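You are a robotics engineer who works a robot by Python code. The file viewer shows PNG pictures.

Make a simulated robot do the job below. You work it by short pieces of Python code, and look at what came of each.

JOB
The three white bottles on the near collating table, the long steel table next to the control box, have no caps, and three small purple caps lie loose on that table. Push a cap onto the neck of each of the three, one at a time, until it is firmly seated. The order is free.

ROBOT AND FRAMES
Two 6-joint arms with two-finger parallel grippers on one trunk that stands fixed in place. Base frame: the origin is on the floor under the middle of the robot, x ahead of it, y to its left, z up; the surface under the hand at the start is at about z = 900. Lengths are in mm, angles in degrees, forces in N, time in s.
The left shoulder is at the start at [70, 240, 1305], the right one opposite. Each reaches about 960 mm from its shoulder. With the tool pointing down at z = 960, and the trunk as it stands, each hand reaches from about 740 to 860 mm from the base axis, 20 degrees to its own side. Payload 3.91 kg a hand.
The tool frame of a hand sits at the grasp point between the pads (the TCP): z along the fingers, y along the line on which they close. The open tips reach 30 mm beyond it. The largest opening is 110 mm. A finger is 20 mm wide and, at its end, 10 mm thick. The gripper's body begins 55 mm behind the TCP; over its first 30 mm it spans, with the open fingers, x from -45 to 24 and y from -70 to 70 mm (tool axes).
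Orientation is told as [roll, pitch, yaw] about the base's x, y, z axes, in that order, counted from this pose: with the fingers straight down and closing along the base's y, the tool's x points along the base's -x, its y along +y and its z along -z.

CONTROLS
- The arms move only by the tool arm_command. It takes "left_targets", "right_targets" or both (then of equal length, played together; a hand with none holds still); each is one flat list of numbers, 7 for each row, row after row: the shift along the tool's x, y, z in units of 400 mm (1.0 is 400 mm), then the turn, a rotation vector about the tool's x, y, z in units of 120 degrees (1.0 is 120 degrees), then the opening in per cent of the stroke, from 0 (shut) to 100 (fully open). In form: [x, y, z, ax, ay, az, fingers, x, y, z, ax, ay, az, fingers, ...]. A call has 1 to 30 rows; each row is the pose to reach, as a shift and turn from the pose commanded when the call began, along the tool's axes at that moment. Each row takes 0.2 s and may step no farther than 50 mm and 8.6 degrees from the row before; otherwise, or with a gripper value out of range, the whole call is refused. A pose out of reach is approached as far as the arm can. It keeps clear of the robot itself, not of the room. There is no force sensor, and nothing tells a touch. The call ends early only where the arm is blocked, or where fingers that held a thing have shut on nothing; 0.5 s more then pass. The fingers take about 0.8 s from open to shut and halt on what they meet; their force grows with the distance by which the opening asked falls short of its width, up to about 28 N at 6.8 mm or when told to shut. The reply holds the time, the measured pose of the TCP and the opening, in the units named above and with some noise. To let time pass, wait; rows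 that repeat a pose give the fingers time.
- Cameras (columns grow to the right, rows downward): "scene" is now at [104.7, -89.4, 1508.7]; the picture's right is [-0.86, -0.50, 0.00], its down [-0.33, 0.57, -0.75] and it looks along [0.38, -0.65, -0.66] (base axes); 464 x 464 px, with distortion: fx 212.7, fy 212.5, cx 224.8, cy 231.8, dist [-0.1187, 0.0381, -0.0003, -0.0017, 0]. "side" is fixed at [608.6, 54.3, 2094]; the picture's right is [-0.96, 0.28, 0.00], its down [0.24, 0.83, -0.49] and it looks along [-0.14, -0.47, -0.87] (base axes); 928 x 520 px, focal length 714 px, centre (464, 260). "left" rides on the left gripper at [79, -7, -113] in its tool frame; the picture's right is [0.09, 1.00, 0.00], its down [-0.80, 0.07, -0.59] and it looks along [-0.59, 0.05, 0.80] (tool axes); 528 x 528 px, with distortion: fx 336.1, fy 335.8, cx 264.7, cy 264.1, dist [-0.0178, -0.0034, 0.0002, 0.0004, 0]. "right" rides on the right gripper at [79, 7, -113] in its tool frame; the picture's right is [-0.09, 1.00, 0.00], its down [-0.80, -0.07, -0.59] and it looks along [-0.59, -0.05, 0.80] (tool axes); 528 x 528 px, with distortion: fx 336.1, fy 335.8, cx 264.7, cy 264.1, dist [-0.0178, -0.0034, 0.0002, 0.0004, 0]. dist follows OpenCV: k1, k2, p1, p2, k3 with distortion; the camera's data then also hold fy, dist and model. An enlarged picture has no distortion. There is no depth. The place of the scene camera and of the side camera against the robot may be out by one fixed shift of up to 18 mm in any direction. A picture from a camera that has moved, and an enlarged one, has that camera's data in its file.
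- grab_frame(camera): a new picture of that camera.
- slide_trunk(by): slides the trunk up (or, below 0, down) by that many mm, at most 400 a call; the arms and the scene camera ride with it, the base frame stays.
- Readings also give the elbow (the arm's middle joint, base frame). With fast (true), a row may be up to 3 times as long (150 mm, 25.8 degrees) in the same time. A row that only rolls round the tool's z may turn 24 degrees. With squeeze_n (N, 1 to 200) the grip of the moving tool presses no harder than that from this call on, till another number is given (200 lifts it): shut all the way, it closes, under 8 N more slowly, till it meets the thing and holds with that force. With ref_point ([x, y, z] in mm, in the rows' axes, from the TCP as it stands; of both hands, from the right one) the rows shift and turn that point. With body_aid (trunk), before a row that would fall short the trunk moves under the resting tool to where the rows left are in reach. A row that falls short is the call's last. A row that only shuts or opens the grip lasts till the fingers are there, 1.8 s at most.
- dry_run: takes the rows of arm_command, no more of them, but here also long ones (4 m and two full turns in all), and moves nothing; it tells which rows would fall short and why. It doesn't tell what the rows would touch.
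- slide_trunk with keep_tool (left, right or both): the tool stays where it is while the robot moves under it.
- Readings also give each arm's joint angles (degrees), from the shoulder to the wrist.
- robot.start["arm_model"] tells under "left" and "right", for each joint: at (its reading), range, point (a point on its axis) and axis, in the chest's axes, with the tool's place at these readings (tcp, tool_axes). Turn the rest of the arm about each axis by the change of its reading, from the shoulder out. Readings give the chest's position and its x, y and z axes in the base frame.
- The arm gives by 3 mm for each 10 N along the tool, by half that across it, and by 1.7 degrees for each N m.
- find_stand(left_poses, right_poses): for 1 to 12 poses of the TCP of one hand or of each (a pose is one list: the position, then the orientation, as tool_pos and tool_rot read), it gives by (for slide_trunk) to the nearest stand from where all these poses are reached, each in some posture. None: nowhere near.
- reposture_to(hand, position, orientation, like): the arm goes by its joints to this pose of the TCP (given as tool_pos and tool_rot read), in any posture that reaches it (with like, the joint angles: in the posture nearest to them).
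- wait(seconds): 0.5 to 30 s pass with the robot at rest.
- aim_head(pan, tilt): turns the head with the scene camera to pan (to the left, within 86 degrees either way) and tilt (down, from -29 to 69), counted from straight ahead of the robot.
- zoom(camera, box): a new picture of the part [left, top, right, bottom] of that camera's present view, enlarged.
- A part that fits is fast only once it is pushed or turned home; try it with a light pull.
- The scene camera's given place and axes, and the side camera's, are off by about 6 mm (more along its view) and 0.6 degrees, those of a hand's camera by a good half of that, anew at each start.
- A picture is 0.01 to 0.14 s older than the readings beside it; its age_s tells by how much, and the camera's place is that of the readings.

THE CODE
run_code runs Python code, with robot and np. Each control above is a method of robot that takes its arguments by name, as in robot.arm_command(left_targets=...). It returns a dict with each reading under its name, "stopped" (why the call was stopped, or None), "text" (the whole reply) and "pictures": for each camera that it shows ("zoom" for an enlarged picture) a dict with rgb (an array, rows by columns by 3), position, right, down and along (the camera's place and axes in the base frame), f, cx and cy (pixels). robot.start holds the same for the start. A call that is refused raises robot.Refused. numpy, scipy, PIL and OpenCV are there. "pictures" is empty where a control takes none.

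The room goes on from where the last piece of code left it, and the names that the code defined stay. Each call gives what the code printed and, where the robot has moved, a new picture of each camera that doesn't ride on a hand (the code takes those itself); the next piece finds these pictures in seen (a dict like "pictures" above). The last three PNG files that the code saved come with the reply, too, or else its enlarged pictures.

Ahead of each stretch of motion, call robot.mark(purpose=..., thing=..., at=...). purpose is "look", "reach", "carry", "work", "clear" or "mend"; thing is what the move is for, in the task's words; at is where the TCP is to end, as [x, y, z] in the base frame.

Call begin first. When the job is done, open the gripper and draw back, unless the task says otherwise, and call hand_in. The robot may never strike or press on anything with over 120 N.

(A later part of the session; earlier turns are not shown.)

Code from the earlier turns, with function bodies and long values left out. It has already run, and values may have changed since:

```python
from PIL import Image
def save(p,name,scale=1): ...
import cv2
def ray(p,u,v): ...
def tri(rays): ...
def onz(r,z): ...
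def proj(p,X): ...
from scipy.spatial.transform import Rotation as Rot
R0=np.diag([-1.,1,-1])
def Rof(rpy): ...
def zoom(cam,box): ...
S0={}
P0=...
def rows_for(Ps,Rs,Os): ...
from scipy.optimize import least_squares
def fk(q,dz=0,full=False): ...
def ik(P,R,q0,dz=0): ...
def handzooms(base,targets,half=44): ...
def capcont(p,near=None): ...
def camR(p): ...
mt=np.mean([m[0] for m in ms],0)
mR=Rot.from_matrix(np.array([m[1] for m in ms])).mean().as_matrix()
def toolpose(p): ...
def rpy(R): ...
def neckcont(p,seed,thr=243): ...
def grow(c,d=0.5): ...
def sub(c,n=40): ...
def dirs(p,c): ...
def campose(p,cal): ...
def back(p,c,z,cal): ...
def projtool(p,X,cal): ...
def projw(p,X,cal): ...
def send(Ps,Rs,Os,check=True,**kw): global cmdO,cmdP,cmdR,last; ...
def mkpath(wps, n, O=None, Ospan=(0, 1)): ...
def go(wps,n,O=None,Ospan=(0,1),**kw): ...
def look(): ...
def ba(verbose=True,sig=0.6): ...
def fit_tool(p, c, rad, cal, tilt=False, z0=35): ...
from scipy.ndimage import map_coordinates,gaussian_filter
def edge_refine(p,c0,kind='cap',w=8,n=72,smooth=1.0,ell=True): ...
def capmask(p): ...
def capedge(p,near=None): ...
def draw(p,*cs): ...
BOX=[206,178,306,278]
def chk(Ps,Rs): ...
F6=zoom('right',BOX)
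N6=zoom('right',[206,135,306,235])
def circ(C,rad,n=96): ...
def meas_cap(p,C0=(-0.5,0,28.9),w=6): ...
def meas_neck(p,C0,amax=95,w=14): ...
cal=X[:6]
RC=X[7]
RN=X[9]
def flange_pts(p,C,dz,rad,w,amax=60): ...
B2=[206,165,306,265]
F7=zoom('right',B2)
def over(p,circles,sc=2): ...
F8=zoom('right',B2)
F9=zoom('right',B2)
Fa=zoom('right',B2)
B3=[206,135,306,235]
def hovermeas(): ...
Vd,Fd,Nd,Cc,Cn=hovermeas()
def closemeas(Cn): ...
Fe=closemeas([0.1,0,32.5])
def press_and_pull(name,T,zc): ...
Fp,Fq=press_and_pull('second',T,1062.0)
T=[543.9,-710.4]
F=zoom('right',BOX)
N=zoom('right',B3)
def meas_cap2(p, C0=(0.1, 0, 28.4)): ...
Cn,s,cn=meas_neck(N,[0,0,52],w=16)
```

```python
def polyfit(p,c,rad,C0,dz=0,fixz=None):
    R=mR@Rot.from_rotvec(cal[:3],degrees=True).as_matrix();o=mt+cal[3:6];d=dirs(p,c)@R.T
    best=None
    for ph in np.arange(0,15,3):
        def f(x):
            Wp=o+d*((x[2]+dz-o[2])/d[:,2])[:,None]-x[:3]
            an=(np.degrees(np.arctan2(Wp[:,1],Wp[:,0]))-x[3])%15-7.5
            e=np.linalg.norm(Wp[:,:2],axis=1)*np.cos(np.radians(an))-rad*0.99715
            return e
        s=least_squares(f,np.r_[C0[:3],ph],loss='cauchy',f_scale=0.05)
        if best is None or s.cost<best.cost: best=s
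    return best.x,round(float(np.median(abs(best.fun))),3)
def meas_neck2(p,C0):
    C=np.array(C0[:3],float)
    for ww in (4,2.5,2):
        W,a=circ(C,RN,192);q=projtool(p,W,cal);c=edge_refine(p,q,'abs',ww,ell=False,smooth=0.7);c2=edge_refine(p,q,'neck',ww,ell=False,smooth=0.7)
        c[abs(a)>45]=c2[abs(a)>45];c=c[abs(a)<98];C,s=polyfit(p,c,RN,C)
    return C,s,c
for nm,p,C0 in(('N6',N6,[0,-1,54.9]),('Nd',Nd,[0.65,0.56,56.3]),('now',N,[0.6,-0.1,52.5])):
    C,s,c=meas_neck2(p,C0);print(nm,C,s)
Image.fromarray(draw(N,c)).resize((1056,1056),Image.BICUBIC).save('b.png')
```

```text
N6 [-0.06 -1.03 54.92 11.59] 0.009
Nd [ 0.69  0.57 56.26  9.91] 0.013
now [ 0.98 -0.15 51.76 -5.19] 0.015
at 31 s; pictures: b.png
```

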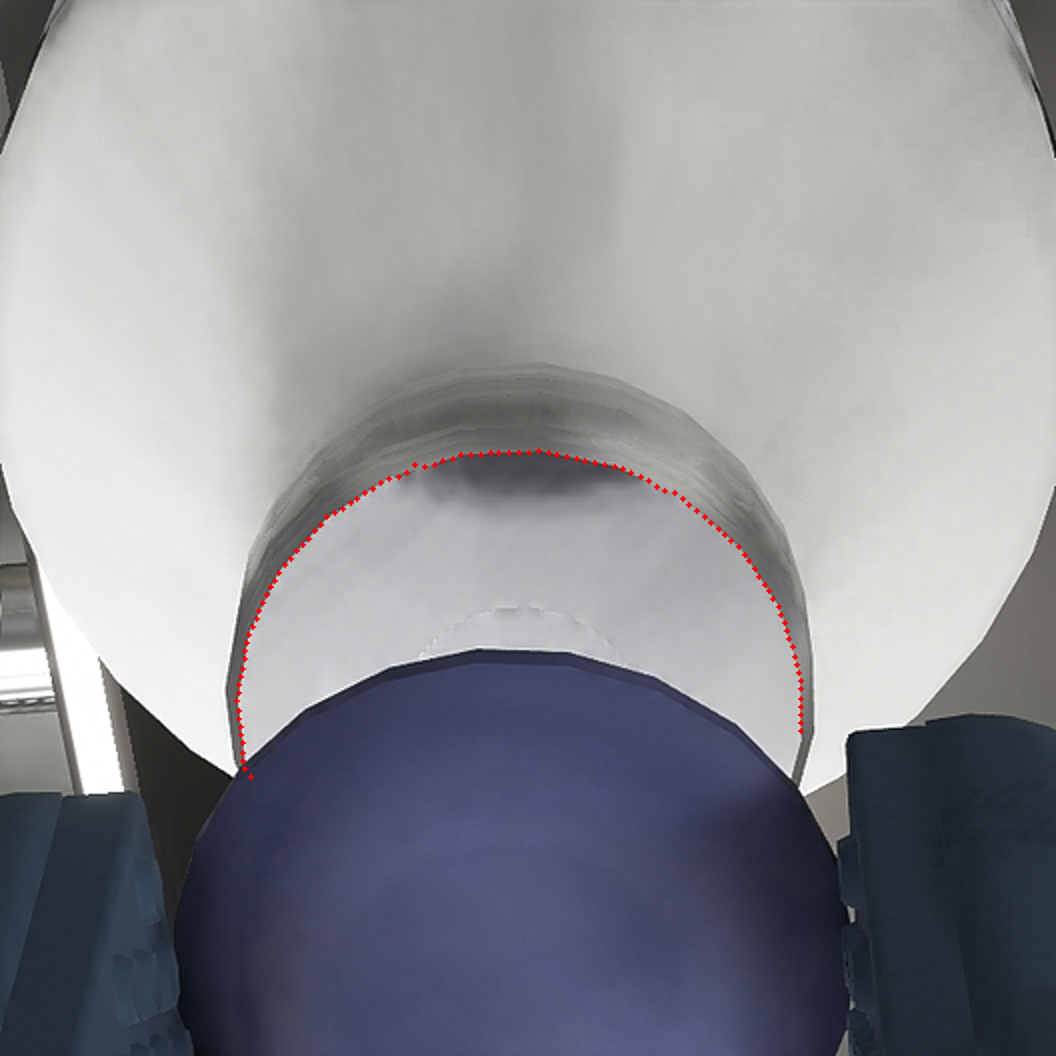

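```python
def outer_edge(p,q,w=5):
    g=gaussian_filter(p['rgb'].astype(float).mean(2),0.8)
    tg=np.roll(q,-1,0)-np.roll(q,1,0);nr=np.c_[tg[:,1],-tg[:,0]];nr/=np.linalg.norm(nr,axis=1,keepdims=True)
    nr*=np.sign(((q-q.mean(0))*nr).sum(1))[:,None];s=np.arange(-w,w+.01,0.1);out=[]
    for a,m in zip(q,nr):
        t=np.array([-m[1],m[0]]);v=0
        for k in (-2,-1,0,1,2):
            pts=a+s[:,None]*m+k*t
            v=v+map_coordinates(g,[pts[:,1]+0.7*m[1],pts[:,0]+0.7*m[0]],order=1)-map_coordinates(g,[pts[:,1]-0.7*m[1],pts[:,0]-0.7*m[0]],order=1)
        out.append(a+s[np.argmax(v)]*m)
    return np.array(out)
def meas_flange(p,C0,amax=62,rad=14.4):
    C=np.array(C0[:3],float)
    for ww in (4,2.5,2):
        W,a=circ(C,rad,240);c=outer_edge(p,projtool(p,W,cal),ww)[abs(a-4)<amax];C,s=polyfit(p,c,rad,C)
    return C,s,c
for nm,p,C0 in(('N6',N6,[-0.06,-1.03,54.92]),('Nd',Nd,[0.69,0.57,56.26]),('now',N,[0.98,-0.15,51.76])):
    C,s,c=meas_flange(p,np.array(C0)+[0,0,9.9]);print(nm,C[:3]-C0,s)
ims=[]
for nm,p,C0 in(('F7',F7,[0.2,0.5,42.6]),('F8',F8,[0.2,0,40.4]),('F9',F9,[0.2,0,40.4]),('Fe',Fe,[0.1,-0.1,41.9]),('Fp',Fp,[0.2,-0.35,40.4]),('Fq',Fq,[0.2,-0.4,44])):
    C,s,c=meas_flange(p,C0);print(nm,C,s,'rel cap',C[:3]-meas_cap2(p)[0][:3]);ims.append(draw(p,c)[80:280,80:440])
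Image.fromarray(np.vstack([np.hstack(ims[:3]),np.hstack(ims[3:])])).resize((1620,600),Image.BICUBIC).save('b.png')
```

```text
N6 [ 0.01 -0.03  9.86] 0.023
Nd [-1.45 -0.05 13.55] 0.035
now [-1.51 -0.1  13.84] 0.031
F7 [-0.85  0.15 44.97 11.65] 0.021 rel cap [-1.19  0.2  16.58]
F8 [-1.01 -0.19 43.27 12.11] 0.019 rel cap [-0.92 -0.12 14.26]
F9 [-1.19 -0.26 43.69 -2.77] 0.021 rel cap [-1.22 -0.15 14.87]
Fe [-1.74 -0.22 45.67  9.1 ] 0.034 rel cap [-1.85 -0.07 17.22]
Fp [-1.94 -0.42 45.14  9.99] 0.032 rel cap [-1.92 -0.28 16.62]
Fq [-1.12 -0.62 47.01 10.05] 0.046 rel cap [-1.29 -0.52 18.77]
at 31 s; pictures: b.png
```

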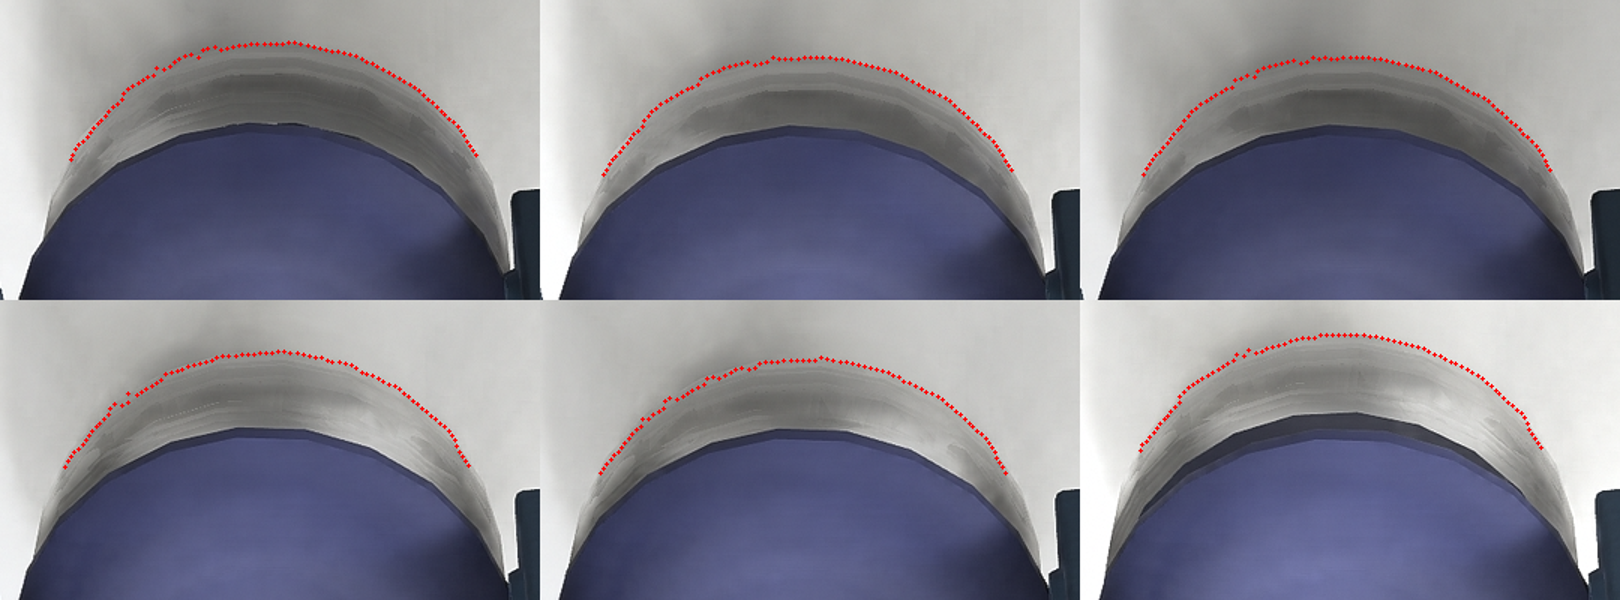

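```python
T=[543.1,-710.3];Rp=Rof([0.4,0,0])
robot.mark(purpose='carry',thing='second purple cap back onto the bottle neck',at=[T[0],T[1],1062])
go([T+[1073,0.4,0,0],T+[1063.5,0.4,0,0]],4)
Fe2=closemeas([0.0,-0.12,32.0])
```

```text
cmd [ 543.1 -710.3 1063.5] read [543.6, -710.6, 1062.6] [0.3, 0.0, -0.2] open 29.2 q [29.3, 50.1, 0.0, 58.9, 42.9, -97.4, -23.3] stop None t 32.2
tool by cam [ 544.35 -712.1  1063.42] [ 0.29 -0.08  0.01] err [ 1.25 -1.8  -0.08]
cap [ 1.31  0.11 26.64] 0.125 (array([ 0.17, -0.03, 28.74, -2.35, -0.7 ]), 0.062)
at 32 s; pictures: scene, side, b.png, c.png
```

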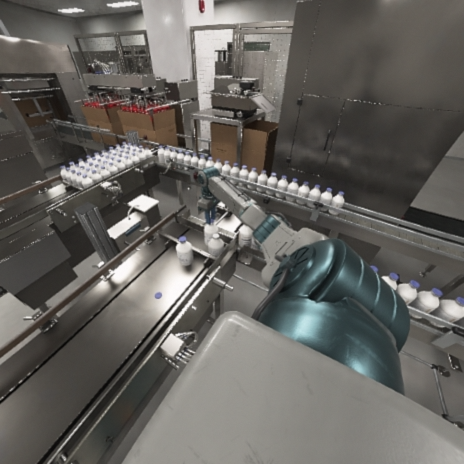

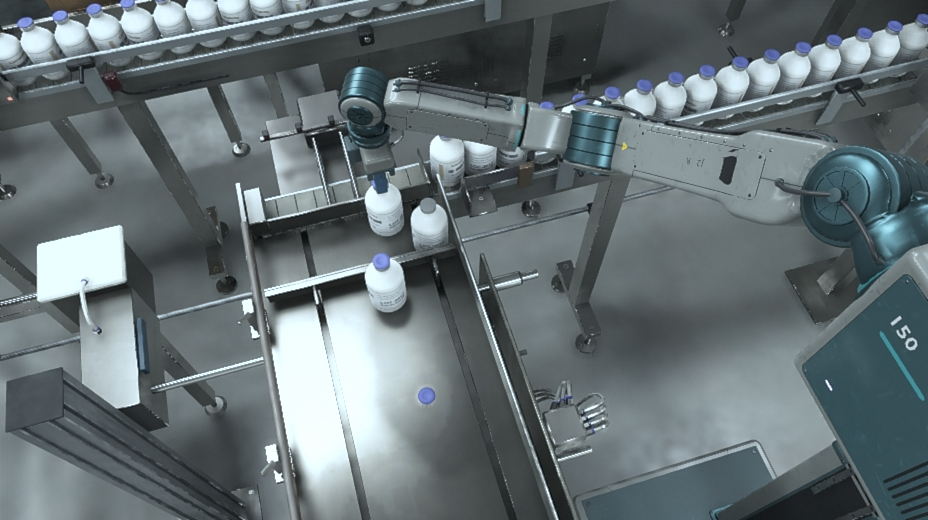

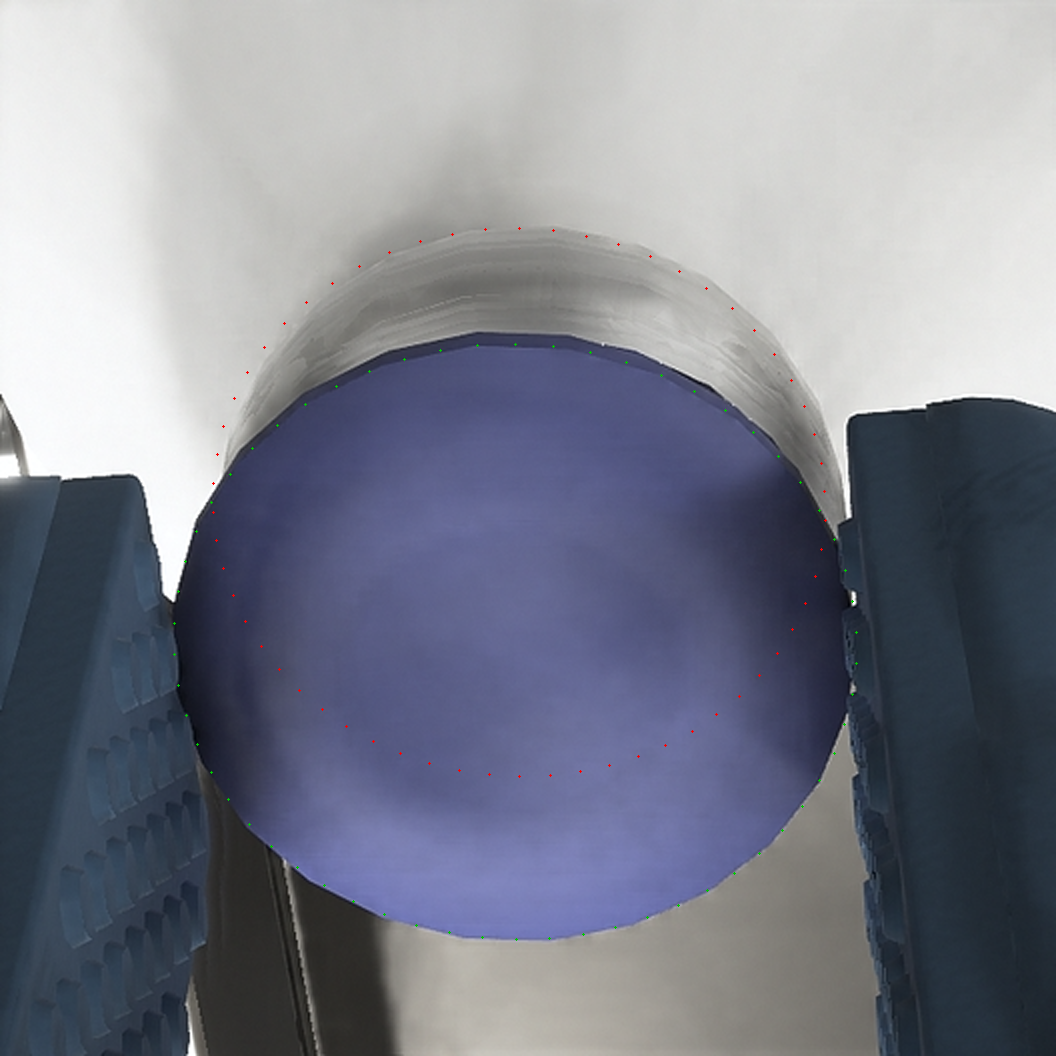

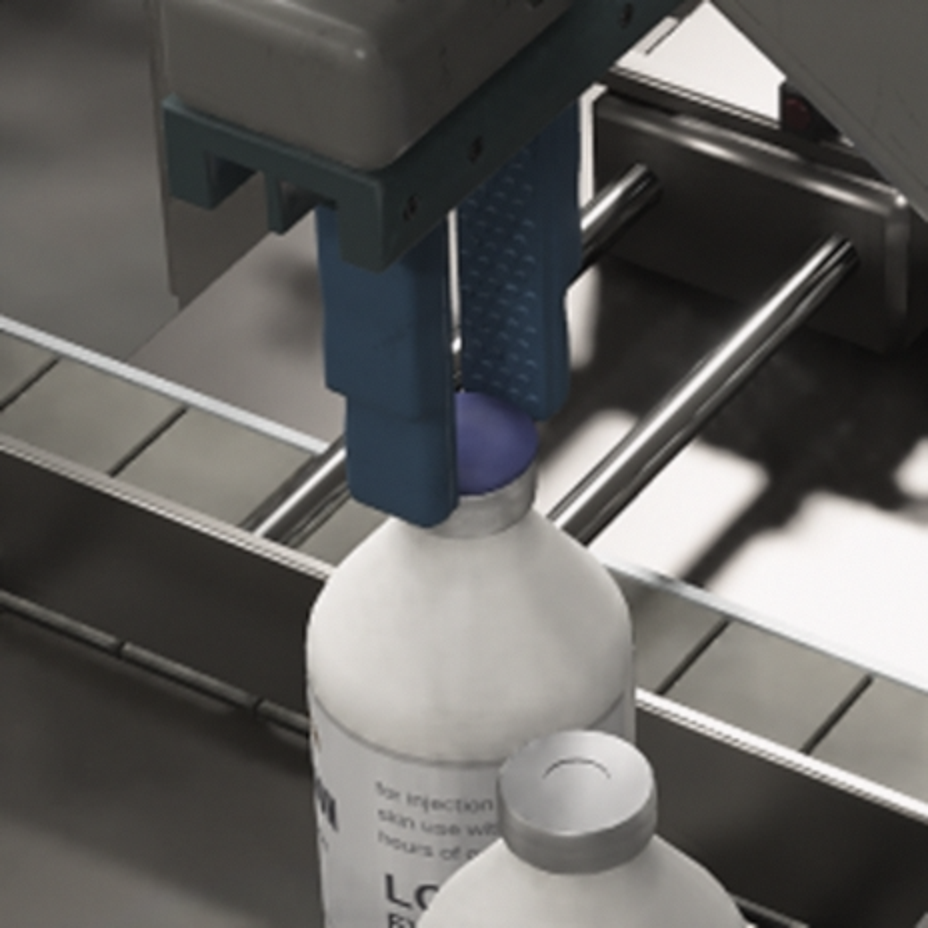

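```python
def press_and_pull(name,T,zc,R=R0,ds=(1.2,0.3,-2,-6,-10,-13,-13,-13)):
    robot.mark(purpose='work',thing=f'press {name} cap onto the bottle neck',at=[T[0],T[1],zc])
    send([T+[zc+d] for d in ds],[R]*len(ds),[0]*len(ds))
    look();Fp=zoom('right',B2);print(meas_cap2(Fp))
    sc=robot.grab_frame(camera='scene')['pictures']['scene'];u,v=proj(sc,[T[0]-2,T[1]+2,1030]);bx=[u-22,v-22,u+22,v+22];s1=zoom('scene',bx)
    robot.mark(purpose='work',thing=f'check {name} cap with a light pull',at=[T[0],T[1],zc+4.5])
    send([T+[zc+d] for d in (-6,0,3,4.5)],[R]*4,[0]*4)
    look();Fq=zoom('right',B2);s2=zoom('scene',bx);print(meas_cap2(Fq))
    cs=[([0.2,0,39.9],14.4),([0.1,0,28.4],RC)]
    Image.fromarray(np.hstack([over(Fp,cs),over(Fq,cs)])).resize((1584,792),Image.LANCZOS).save('a.png')
    Image.fromarray(np.hstack([s1['rgb'],s2['rgb']])).resize((1392,696),Image.BICUBIC).save('b.png')
    return Fp,Fq
T=[543.1,-709.7]
Fp2,Fq2=press_and_pull('second',T,1062.0,Rp)
```

```text
cmd [ 543.1 -709.7 1049. ] read [542.7, -709.2, 1063.0] [0.2, -0.6, 0.0] open 29.2 q [29.8, 49.8, 0.0, 57.8, 42.5, -96.6, -24.0] stop None t 33.8
tool by cam [ 542.56 -709.15 1063.87] [ 0.25 -0.54  0.04] err [-0.54  0.55 14.87]
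(array([-0.3 , -0.15, 29.  , 14.49]), 0.021)
cmd [ 543.1 -709.7 1066.5] read [542.5, -710.2, 1065.6] [0.5, 0.3, 0.0] open 29.2 q [29.5, 50.2, 0.0, 59.0, 42.8, -97.8, -23.4] stop None t 35.1
tool by cam [ 545.17 -710.78 1066.4 ] [0.38 0.06 0.03] err [ 2.07 -1.08 -0.1 ]
(array([ 0.13, -0.12, 28.32, 14.79]), 0.027)
at 35 s; pictures: scene, side, a.png, b.png
```

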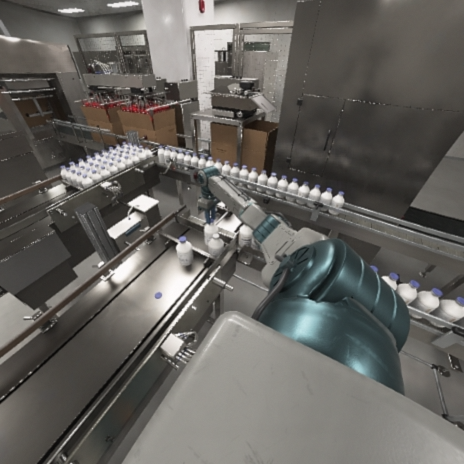

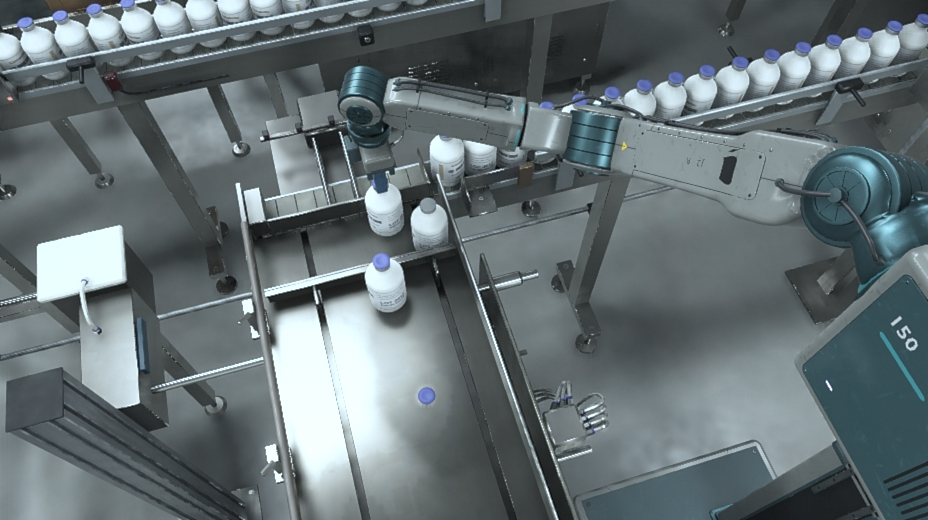

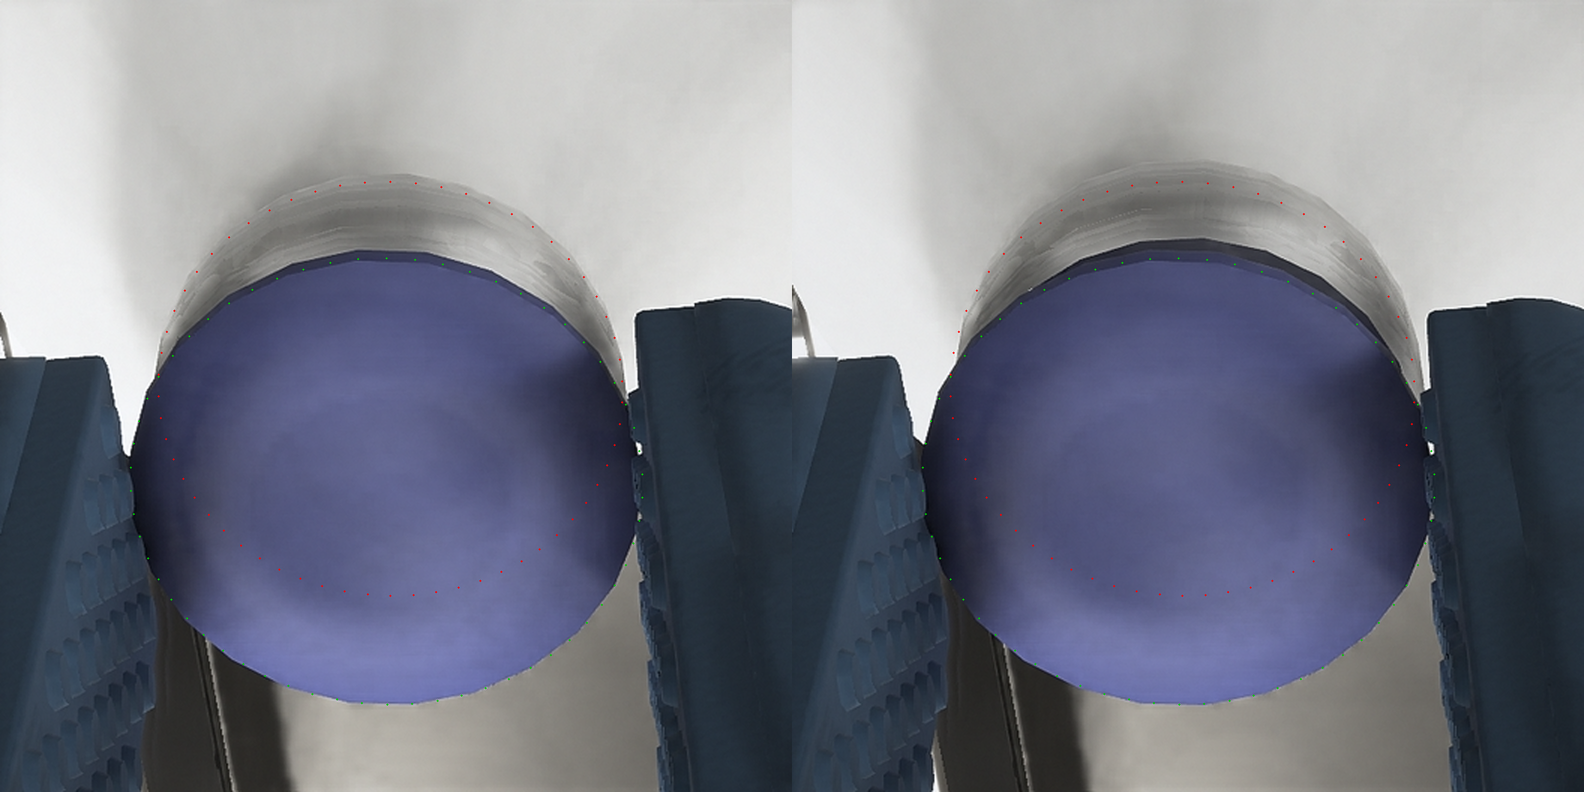

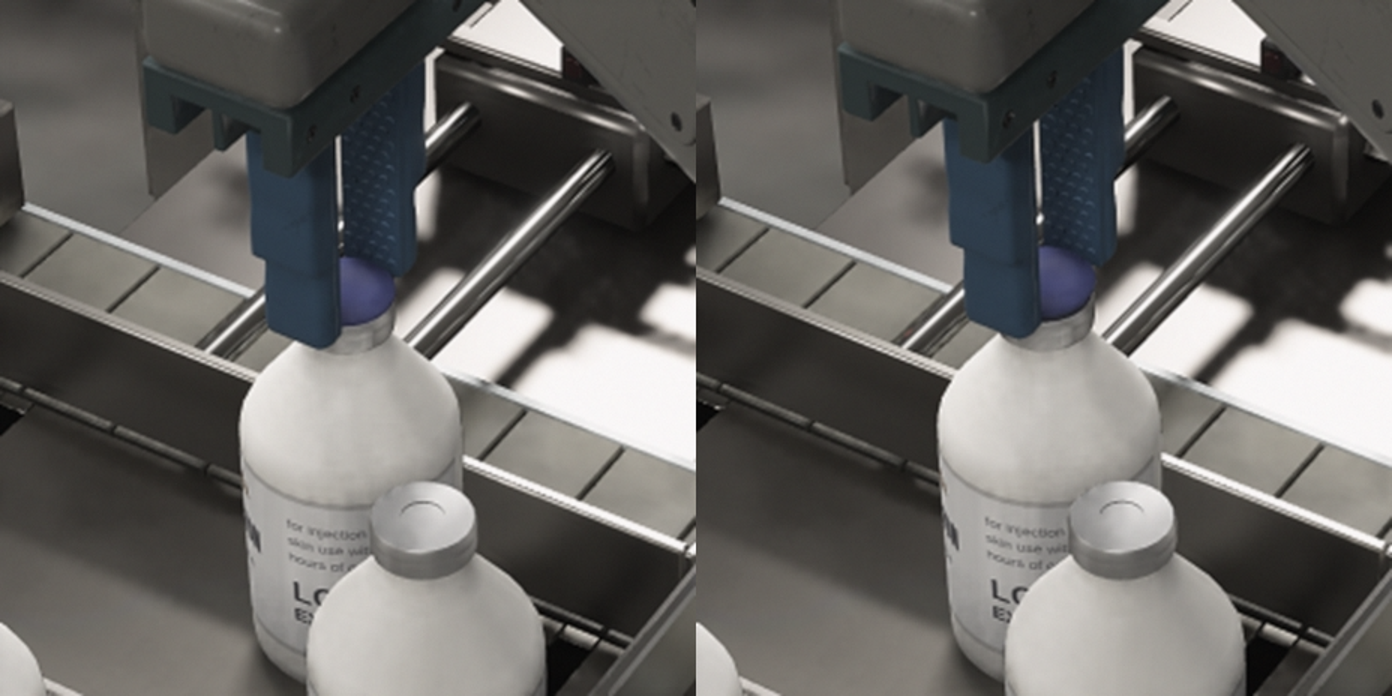

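```python
T=[543.1,-709.4]
robot.mark(purpose='mend',thing='lift the second cap clear of the neck',at=[T[0],T[1],1082])
go([T+[1082,0.2,0,0]],3)
V=look();F=zoom('right',BOX);N=zoom('right',B3)
print(meas_cap2(F))
Cn,s,cn=meas_neck(N,[0.5,0.2,49.8],w=12);print(Cn,s)
Cn,s,cn=meas_neck2(N,[0.5,Cn[1],49.8]);print(Cn,s)
Cn,s,cn=meas_neck2(N,Cn);print(Cn,s)
Image.fromarray(np.hstack([F['rgb'],draw(N,cn)])).resize((1584,792),Image.BICUBIC).save('b.png')
sd=robot.grab_frame(camera='side')['pictures']['side'];u2,v2=proj(sd,[541,-710,1058]);save(zoom('side',[u2-36,v2-20,u2+36,v2+20]),'c.png')
```

```text
cmd [ 543.1 -709.4 1082. ] read [543.3, -709.6, 1081.9] [0.5, 0.2, 0.0] open 29.2 q [29.9, 51.0, 0.0, 60.5, 43.4, -99.6, -22.6] stop None t 36.2
tool by cam [ 544.94 -710.46 1081.68] [0.39 0.23 0.03] err [ 1.84 -1.06 -0.32]
(array([-0.25, -0.15, 28.84, 14.84]), 0.022)
[-0.7  -1.23 53.82] 0.228
[-0.03 -1.24 51.72 11.6 ] 0.085
[ 0.17 -1.35 52.15  9.7 ] 0.071
at 36 s; pictures: scene, side, b.png, c.png
```

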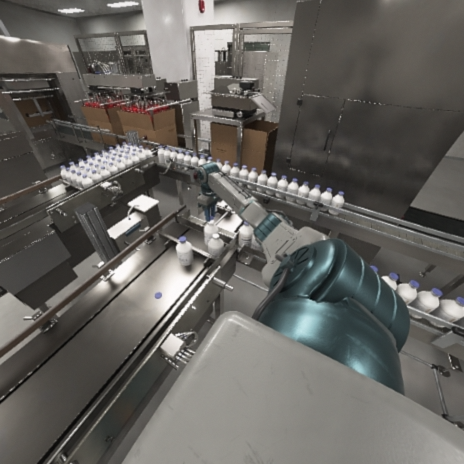

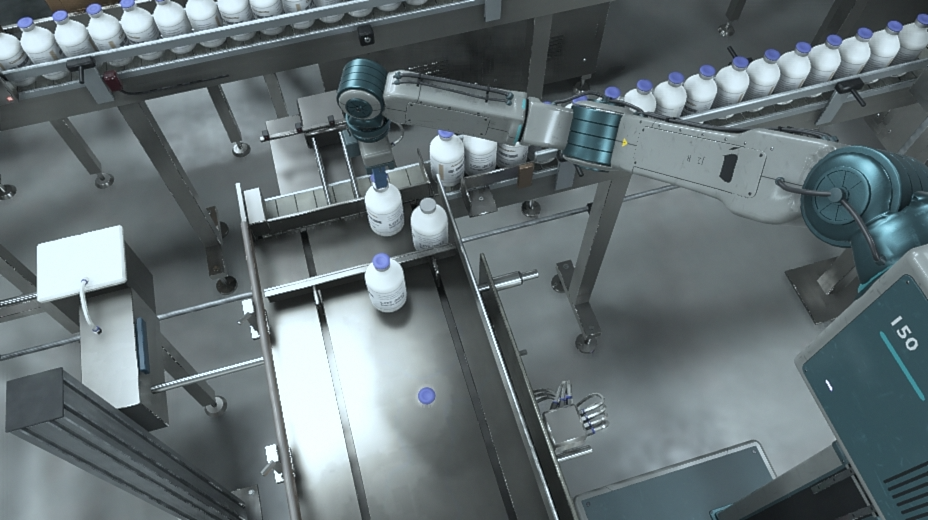

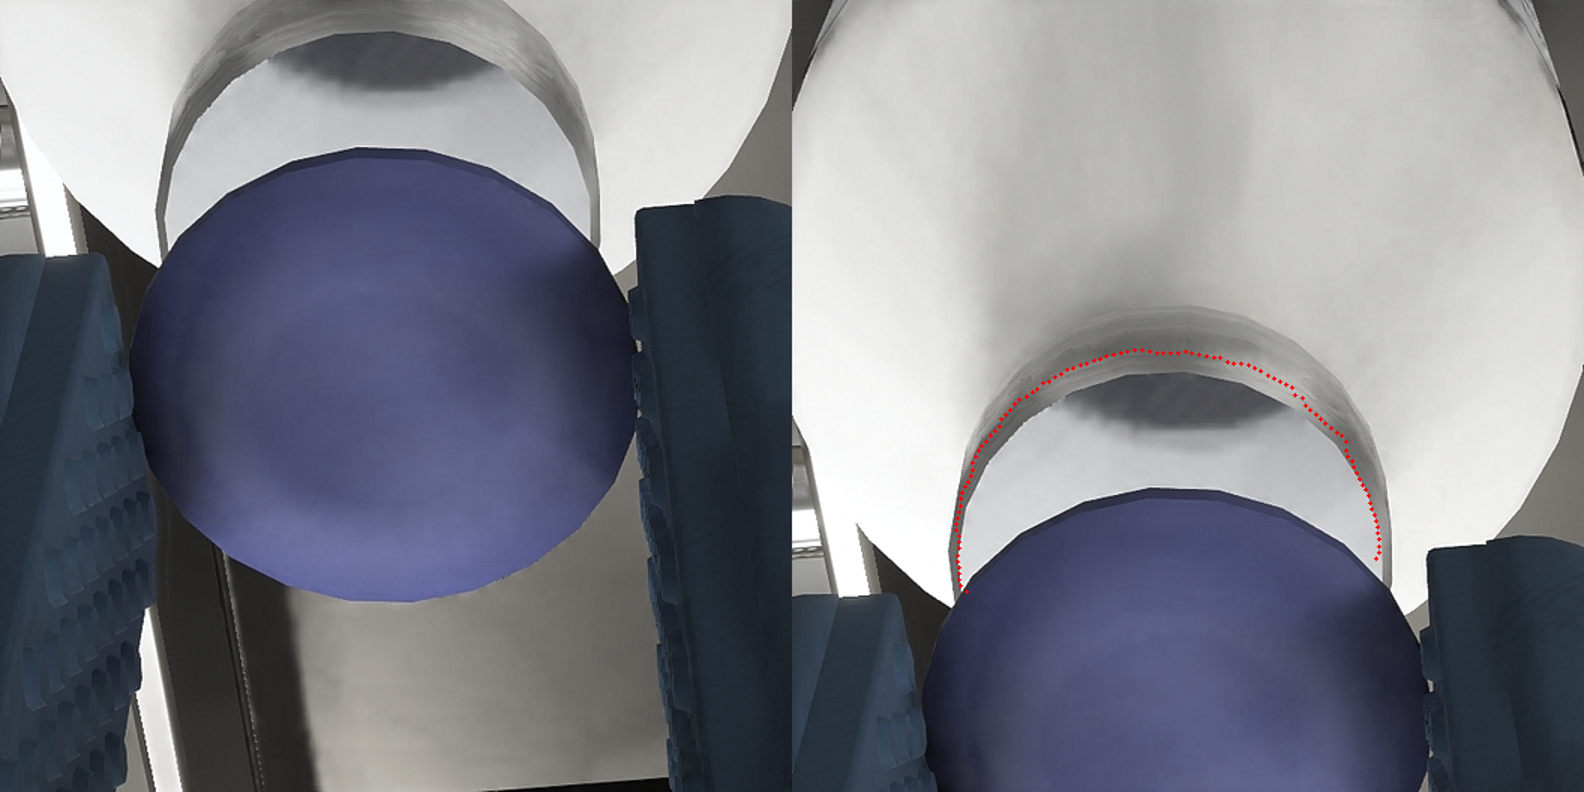

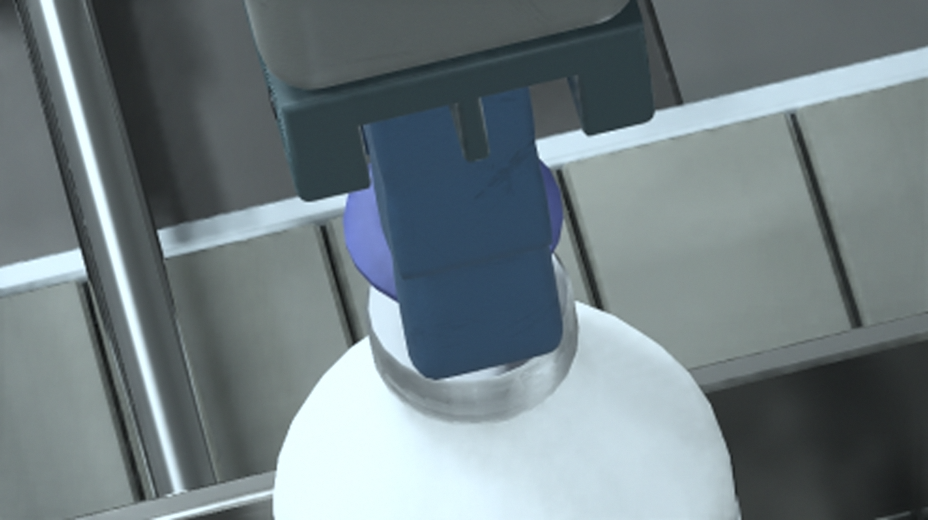

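```python
Cn,s,cn=meas_neck2(N,[-0.7,-1.1,49.8]);print(Cn,s)
Cn,s,cn=meas_neck2(N,Cn);print(Cn,s)
Image.fromarray(draw(N,cn)).save('b.png')
# has the bottle moved?
u,v=proj(robot.start['pictures']['side'],P0['3']);p=zoom('side',[u-77,v-43,u+77,v+43])
Image.fromarray(np.hstack([S0['side','3']['rgb'][150:520,330:650],p['rgb'][150:520,330:650]])).resize((1280,740),Image.BICUBIC).save('c.png')
```

```text
[-0.26 -0.99 49.55  9.28] 0.014
[-0.25 -0.99 49.53  9.3 ] 0.013
at 36 s; pictures: b.png, c.png
```

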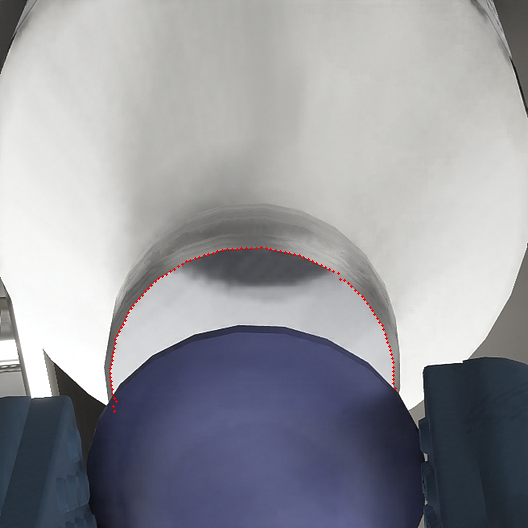

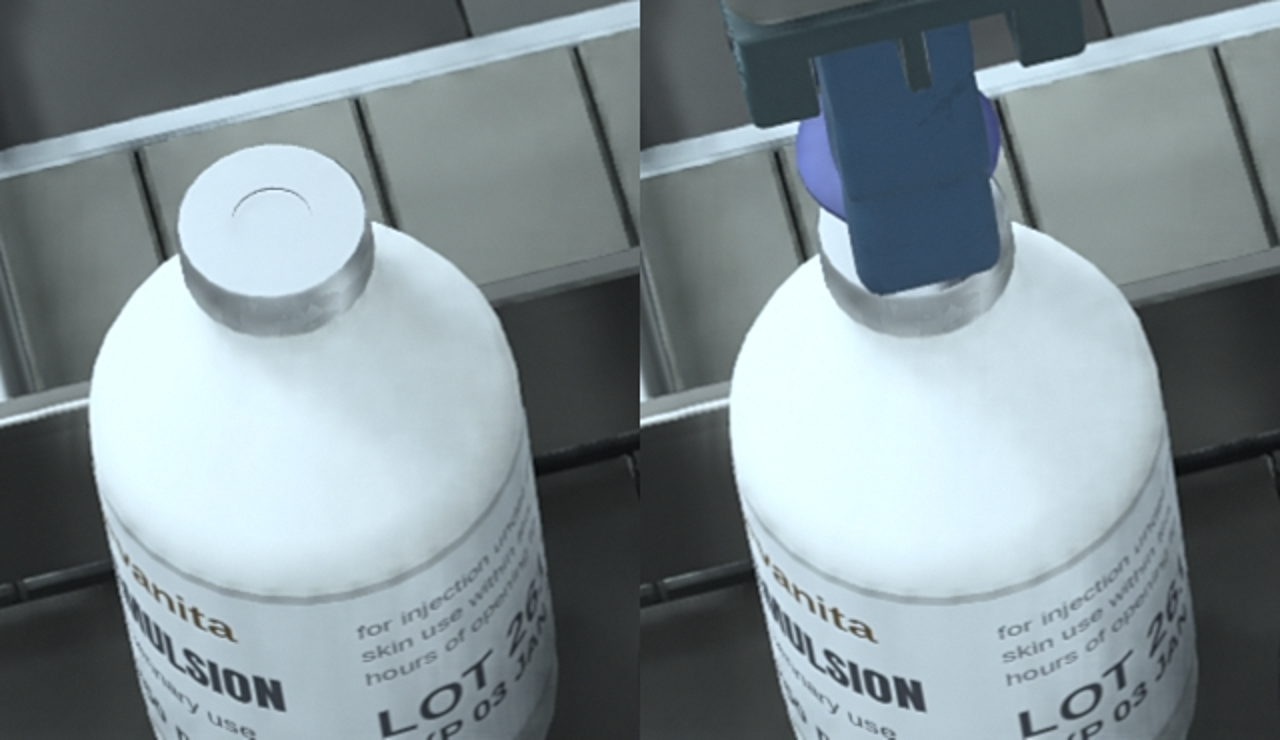

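```python
T=[543.1,-709.5];Rp=Rof([0.2,0,0])
robot.mark(purpose='mend',thing='set the second cap on the neck and grip it higher',at=[T[0],T[1],1063.5])
go([T+[1072,0.2,0,0],T+[1063.3,0.2,0,0]],4)
Fe3=closemeas([-0.1,-0.12,31.0]);print(meas_cap2(Fe3))
```

```text
cmd [ 543.1 -709.5 1063.3] read [543.6, -708.4, 1064.4] [0.5, 0.2, 0.0] open 29.2 q [29.3, 50.1, 0.0, 59.1, 42.8, -97.6, -23.2] stop None t 37.3
tool by cam [ 544.83 -709.22 1063.44] [0.38 0.18 0.01] err [1.73 0.28 0.14]
cap [ 1.33  0.03 26.66] 0.125 (array([ 0.26, -0.11, 28.63, -2.29, -0.02]), 0.076)
(array([ 0.09, -0.15, 28.38, -0.38]), 0.029)
at 37 s; pictures: scene, side, b.png, c.png
```

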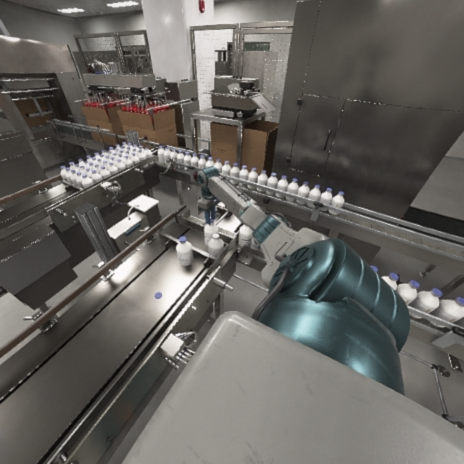

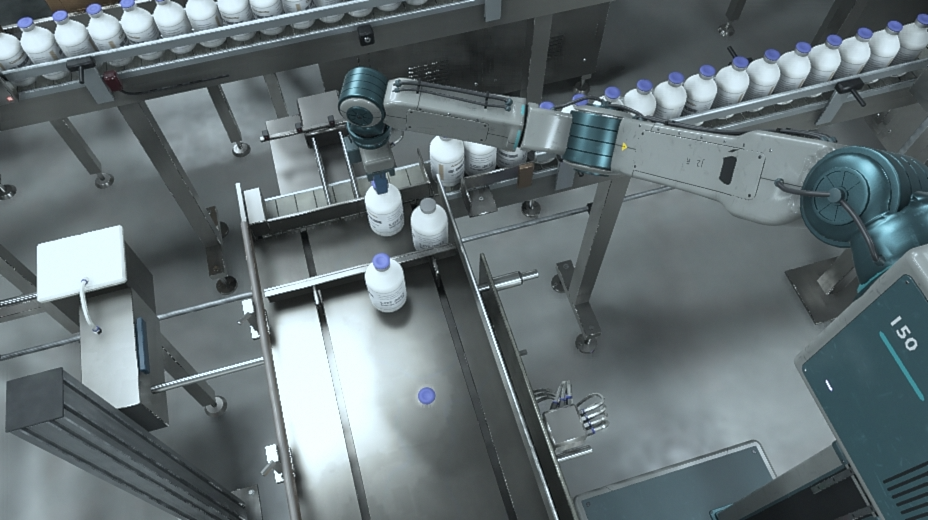

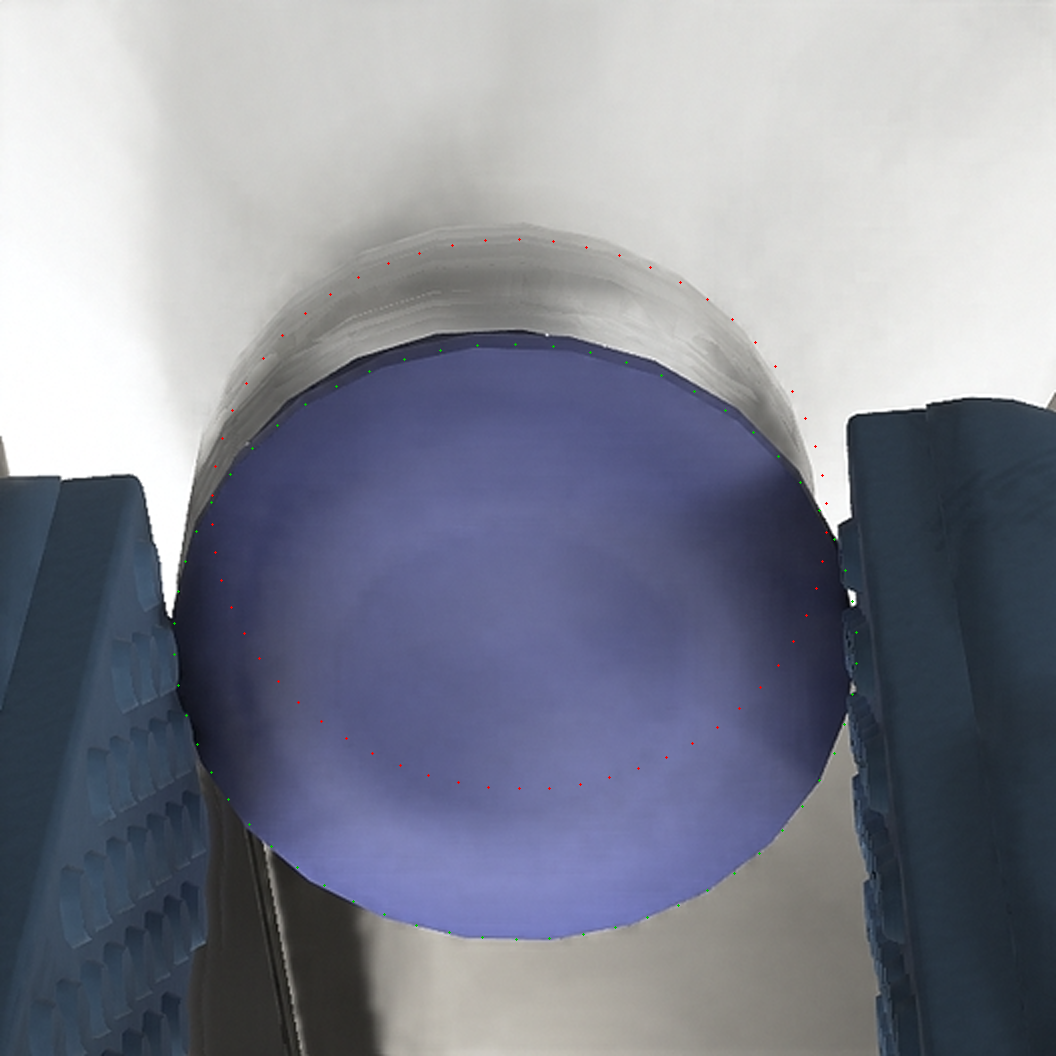

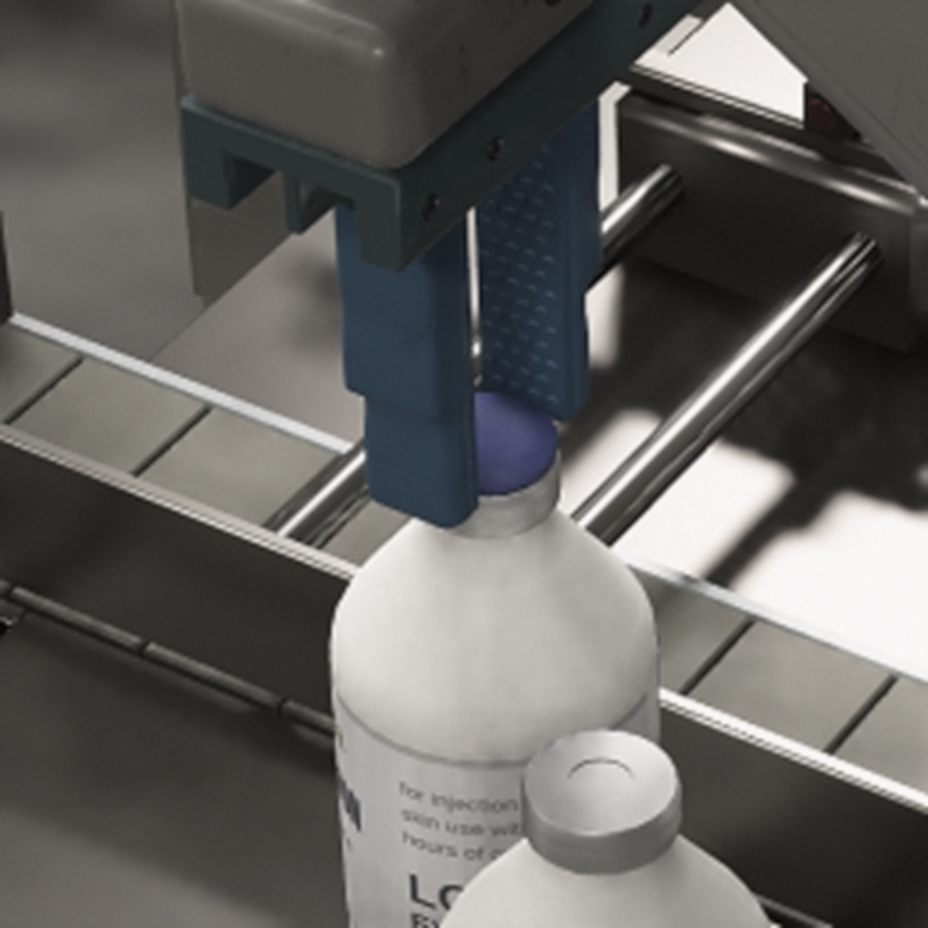

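```python
T=[543.1,-710.2]
send([T+[1063.1],T+[1062.8],T+[1062.8],T+[1062.8]],[Rp]*4,[0,0,0,32],check=False)
F=zoom('right',B2);c=capedge(F);C=fit_tool(F,c,RC,cal,True)[0];print(C)
Cc=meas_cap2(F,C[:3]);print(Cc);Cc=meas_cap2(F,Cc[0][:3]);print(Cc)
Image.fromarray(over(F,[(Cc[0][:3]+[0,0,11.6],14.4),(Cc[0][:3],RC)])).save('b.png');Fo=F
print('first bottle after release',meas_cap2(Fa,[0.1,-0.1,26.9]))
```

```text
cmd [ 543.1 -710.2 1062.8] read [543.6, -710.6, 1064.0] [0.6, 0.3, 0.0] open 35.1 q [29.5, 50.0, 0.0, 58.6, 42.7, -97.6, -23.6] stop None t 38.6
[ 0.17  0.45 27.97 -2.5  -1.07]
(array([ 0.17,  0.39, 27.43, 14.75]), 0.024)
(array([ 0.16,  0.39, 27.44, -0.35]), 0.023)
first bottle after release (array([ 0.09, -0.09, 27.06,  2.35]), 0.016)
at 39 s; pictures: scene, side, b.png
```

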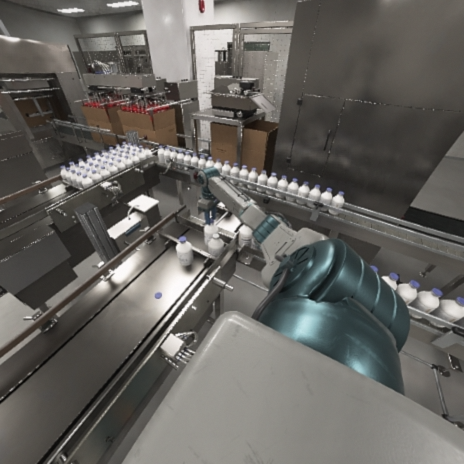

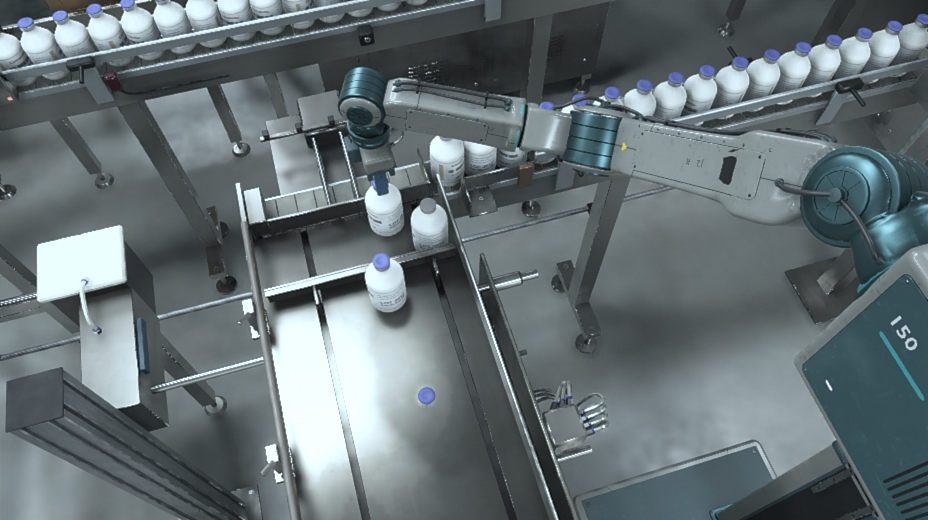

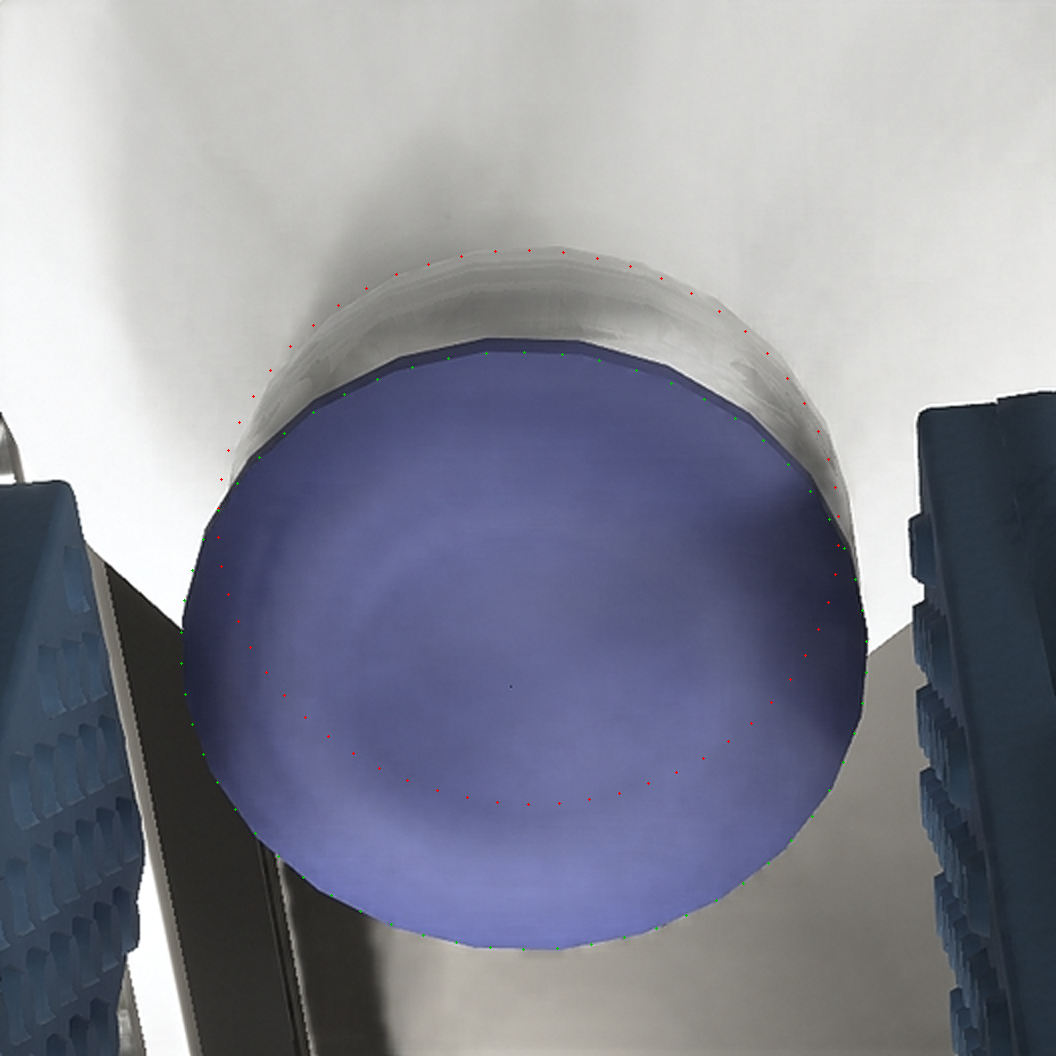

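```python
sd=robot.grab_frame(camera='side')['pictures']['side']
def sidecap(u,v):
    p=zoom('side',[u-77,v-43,u+77,v+43]);c=capedge(p,[464,260])
    def f(x):
        W=np.array([onz(ray(p,*q),x[2]) for q in c]);return np.linalg.norm(W[:,:2]-x[:2],axis=1)-x[3]
    s=least_squares(lambda y:f(np.r_[y[:2],1047.5,y[2]]),np.r_[onz(ray(p,*c.mean(0)),1047.5)[:2],15],loss='soft_l1',f_scale=0.1)
    C=np.r_[s.x[:2],1047.5];print(C,s.x[2])
    cc=proj(p,C).round().astype(int);x0,y0=cc[0]-70,cc[1]-60;S=4
    im=cv2.resize(p['rgb'][y0:y0+150,x0:x0+140],None,fx=S,fy=S,interpolation=cv2.INTER_CUBIC)
    k=s.x[2]/15
    for CC,rad,col in((C,s.x[2],(0,255,0)),(C-[0,0,11.6*k],14.4*k,(255,0,0))):
        for q in (proj(p,circ(CC,rad,36)[0])-[x0,y0]+0.5)*S-0.5: cv2.circle(im,(int(round(q[0])),int(round(q[1]))),1,col,-1)
    return im
Image.fromarray(np.hstack([sidecap(381,261),sidecap(771,55),sidecap(644,87)])).save('a.png')
V=look();save(V,'b.png',1.5)
```

```text
[ 576.68 -553.15 1047.5 ] 15.192819329976185
[-286.81 -798.92 1047.5 ] 15.579568066996307
[  -7.38 -794.84 1047.5 ] 15.270096368526385
tool by cam [ 544.29 -711.4  1060.96] [0.5  0.16 0.08] err [ 1.19 -1.2  -1.84]
at 39 s; pictures: a.png, b.png
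```

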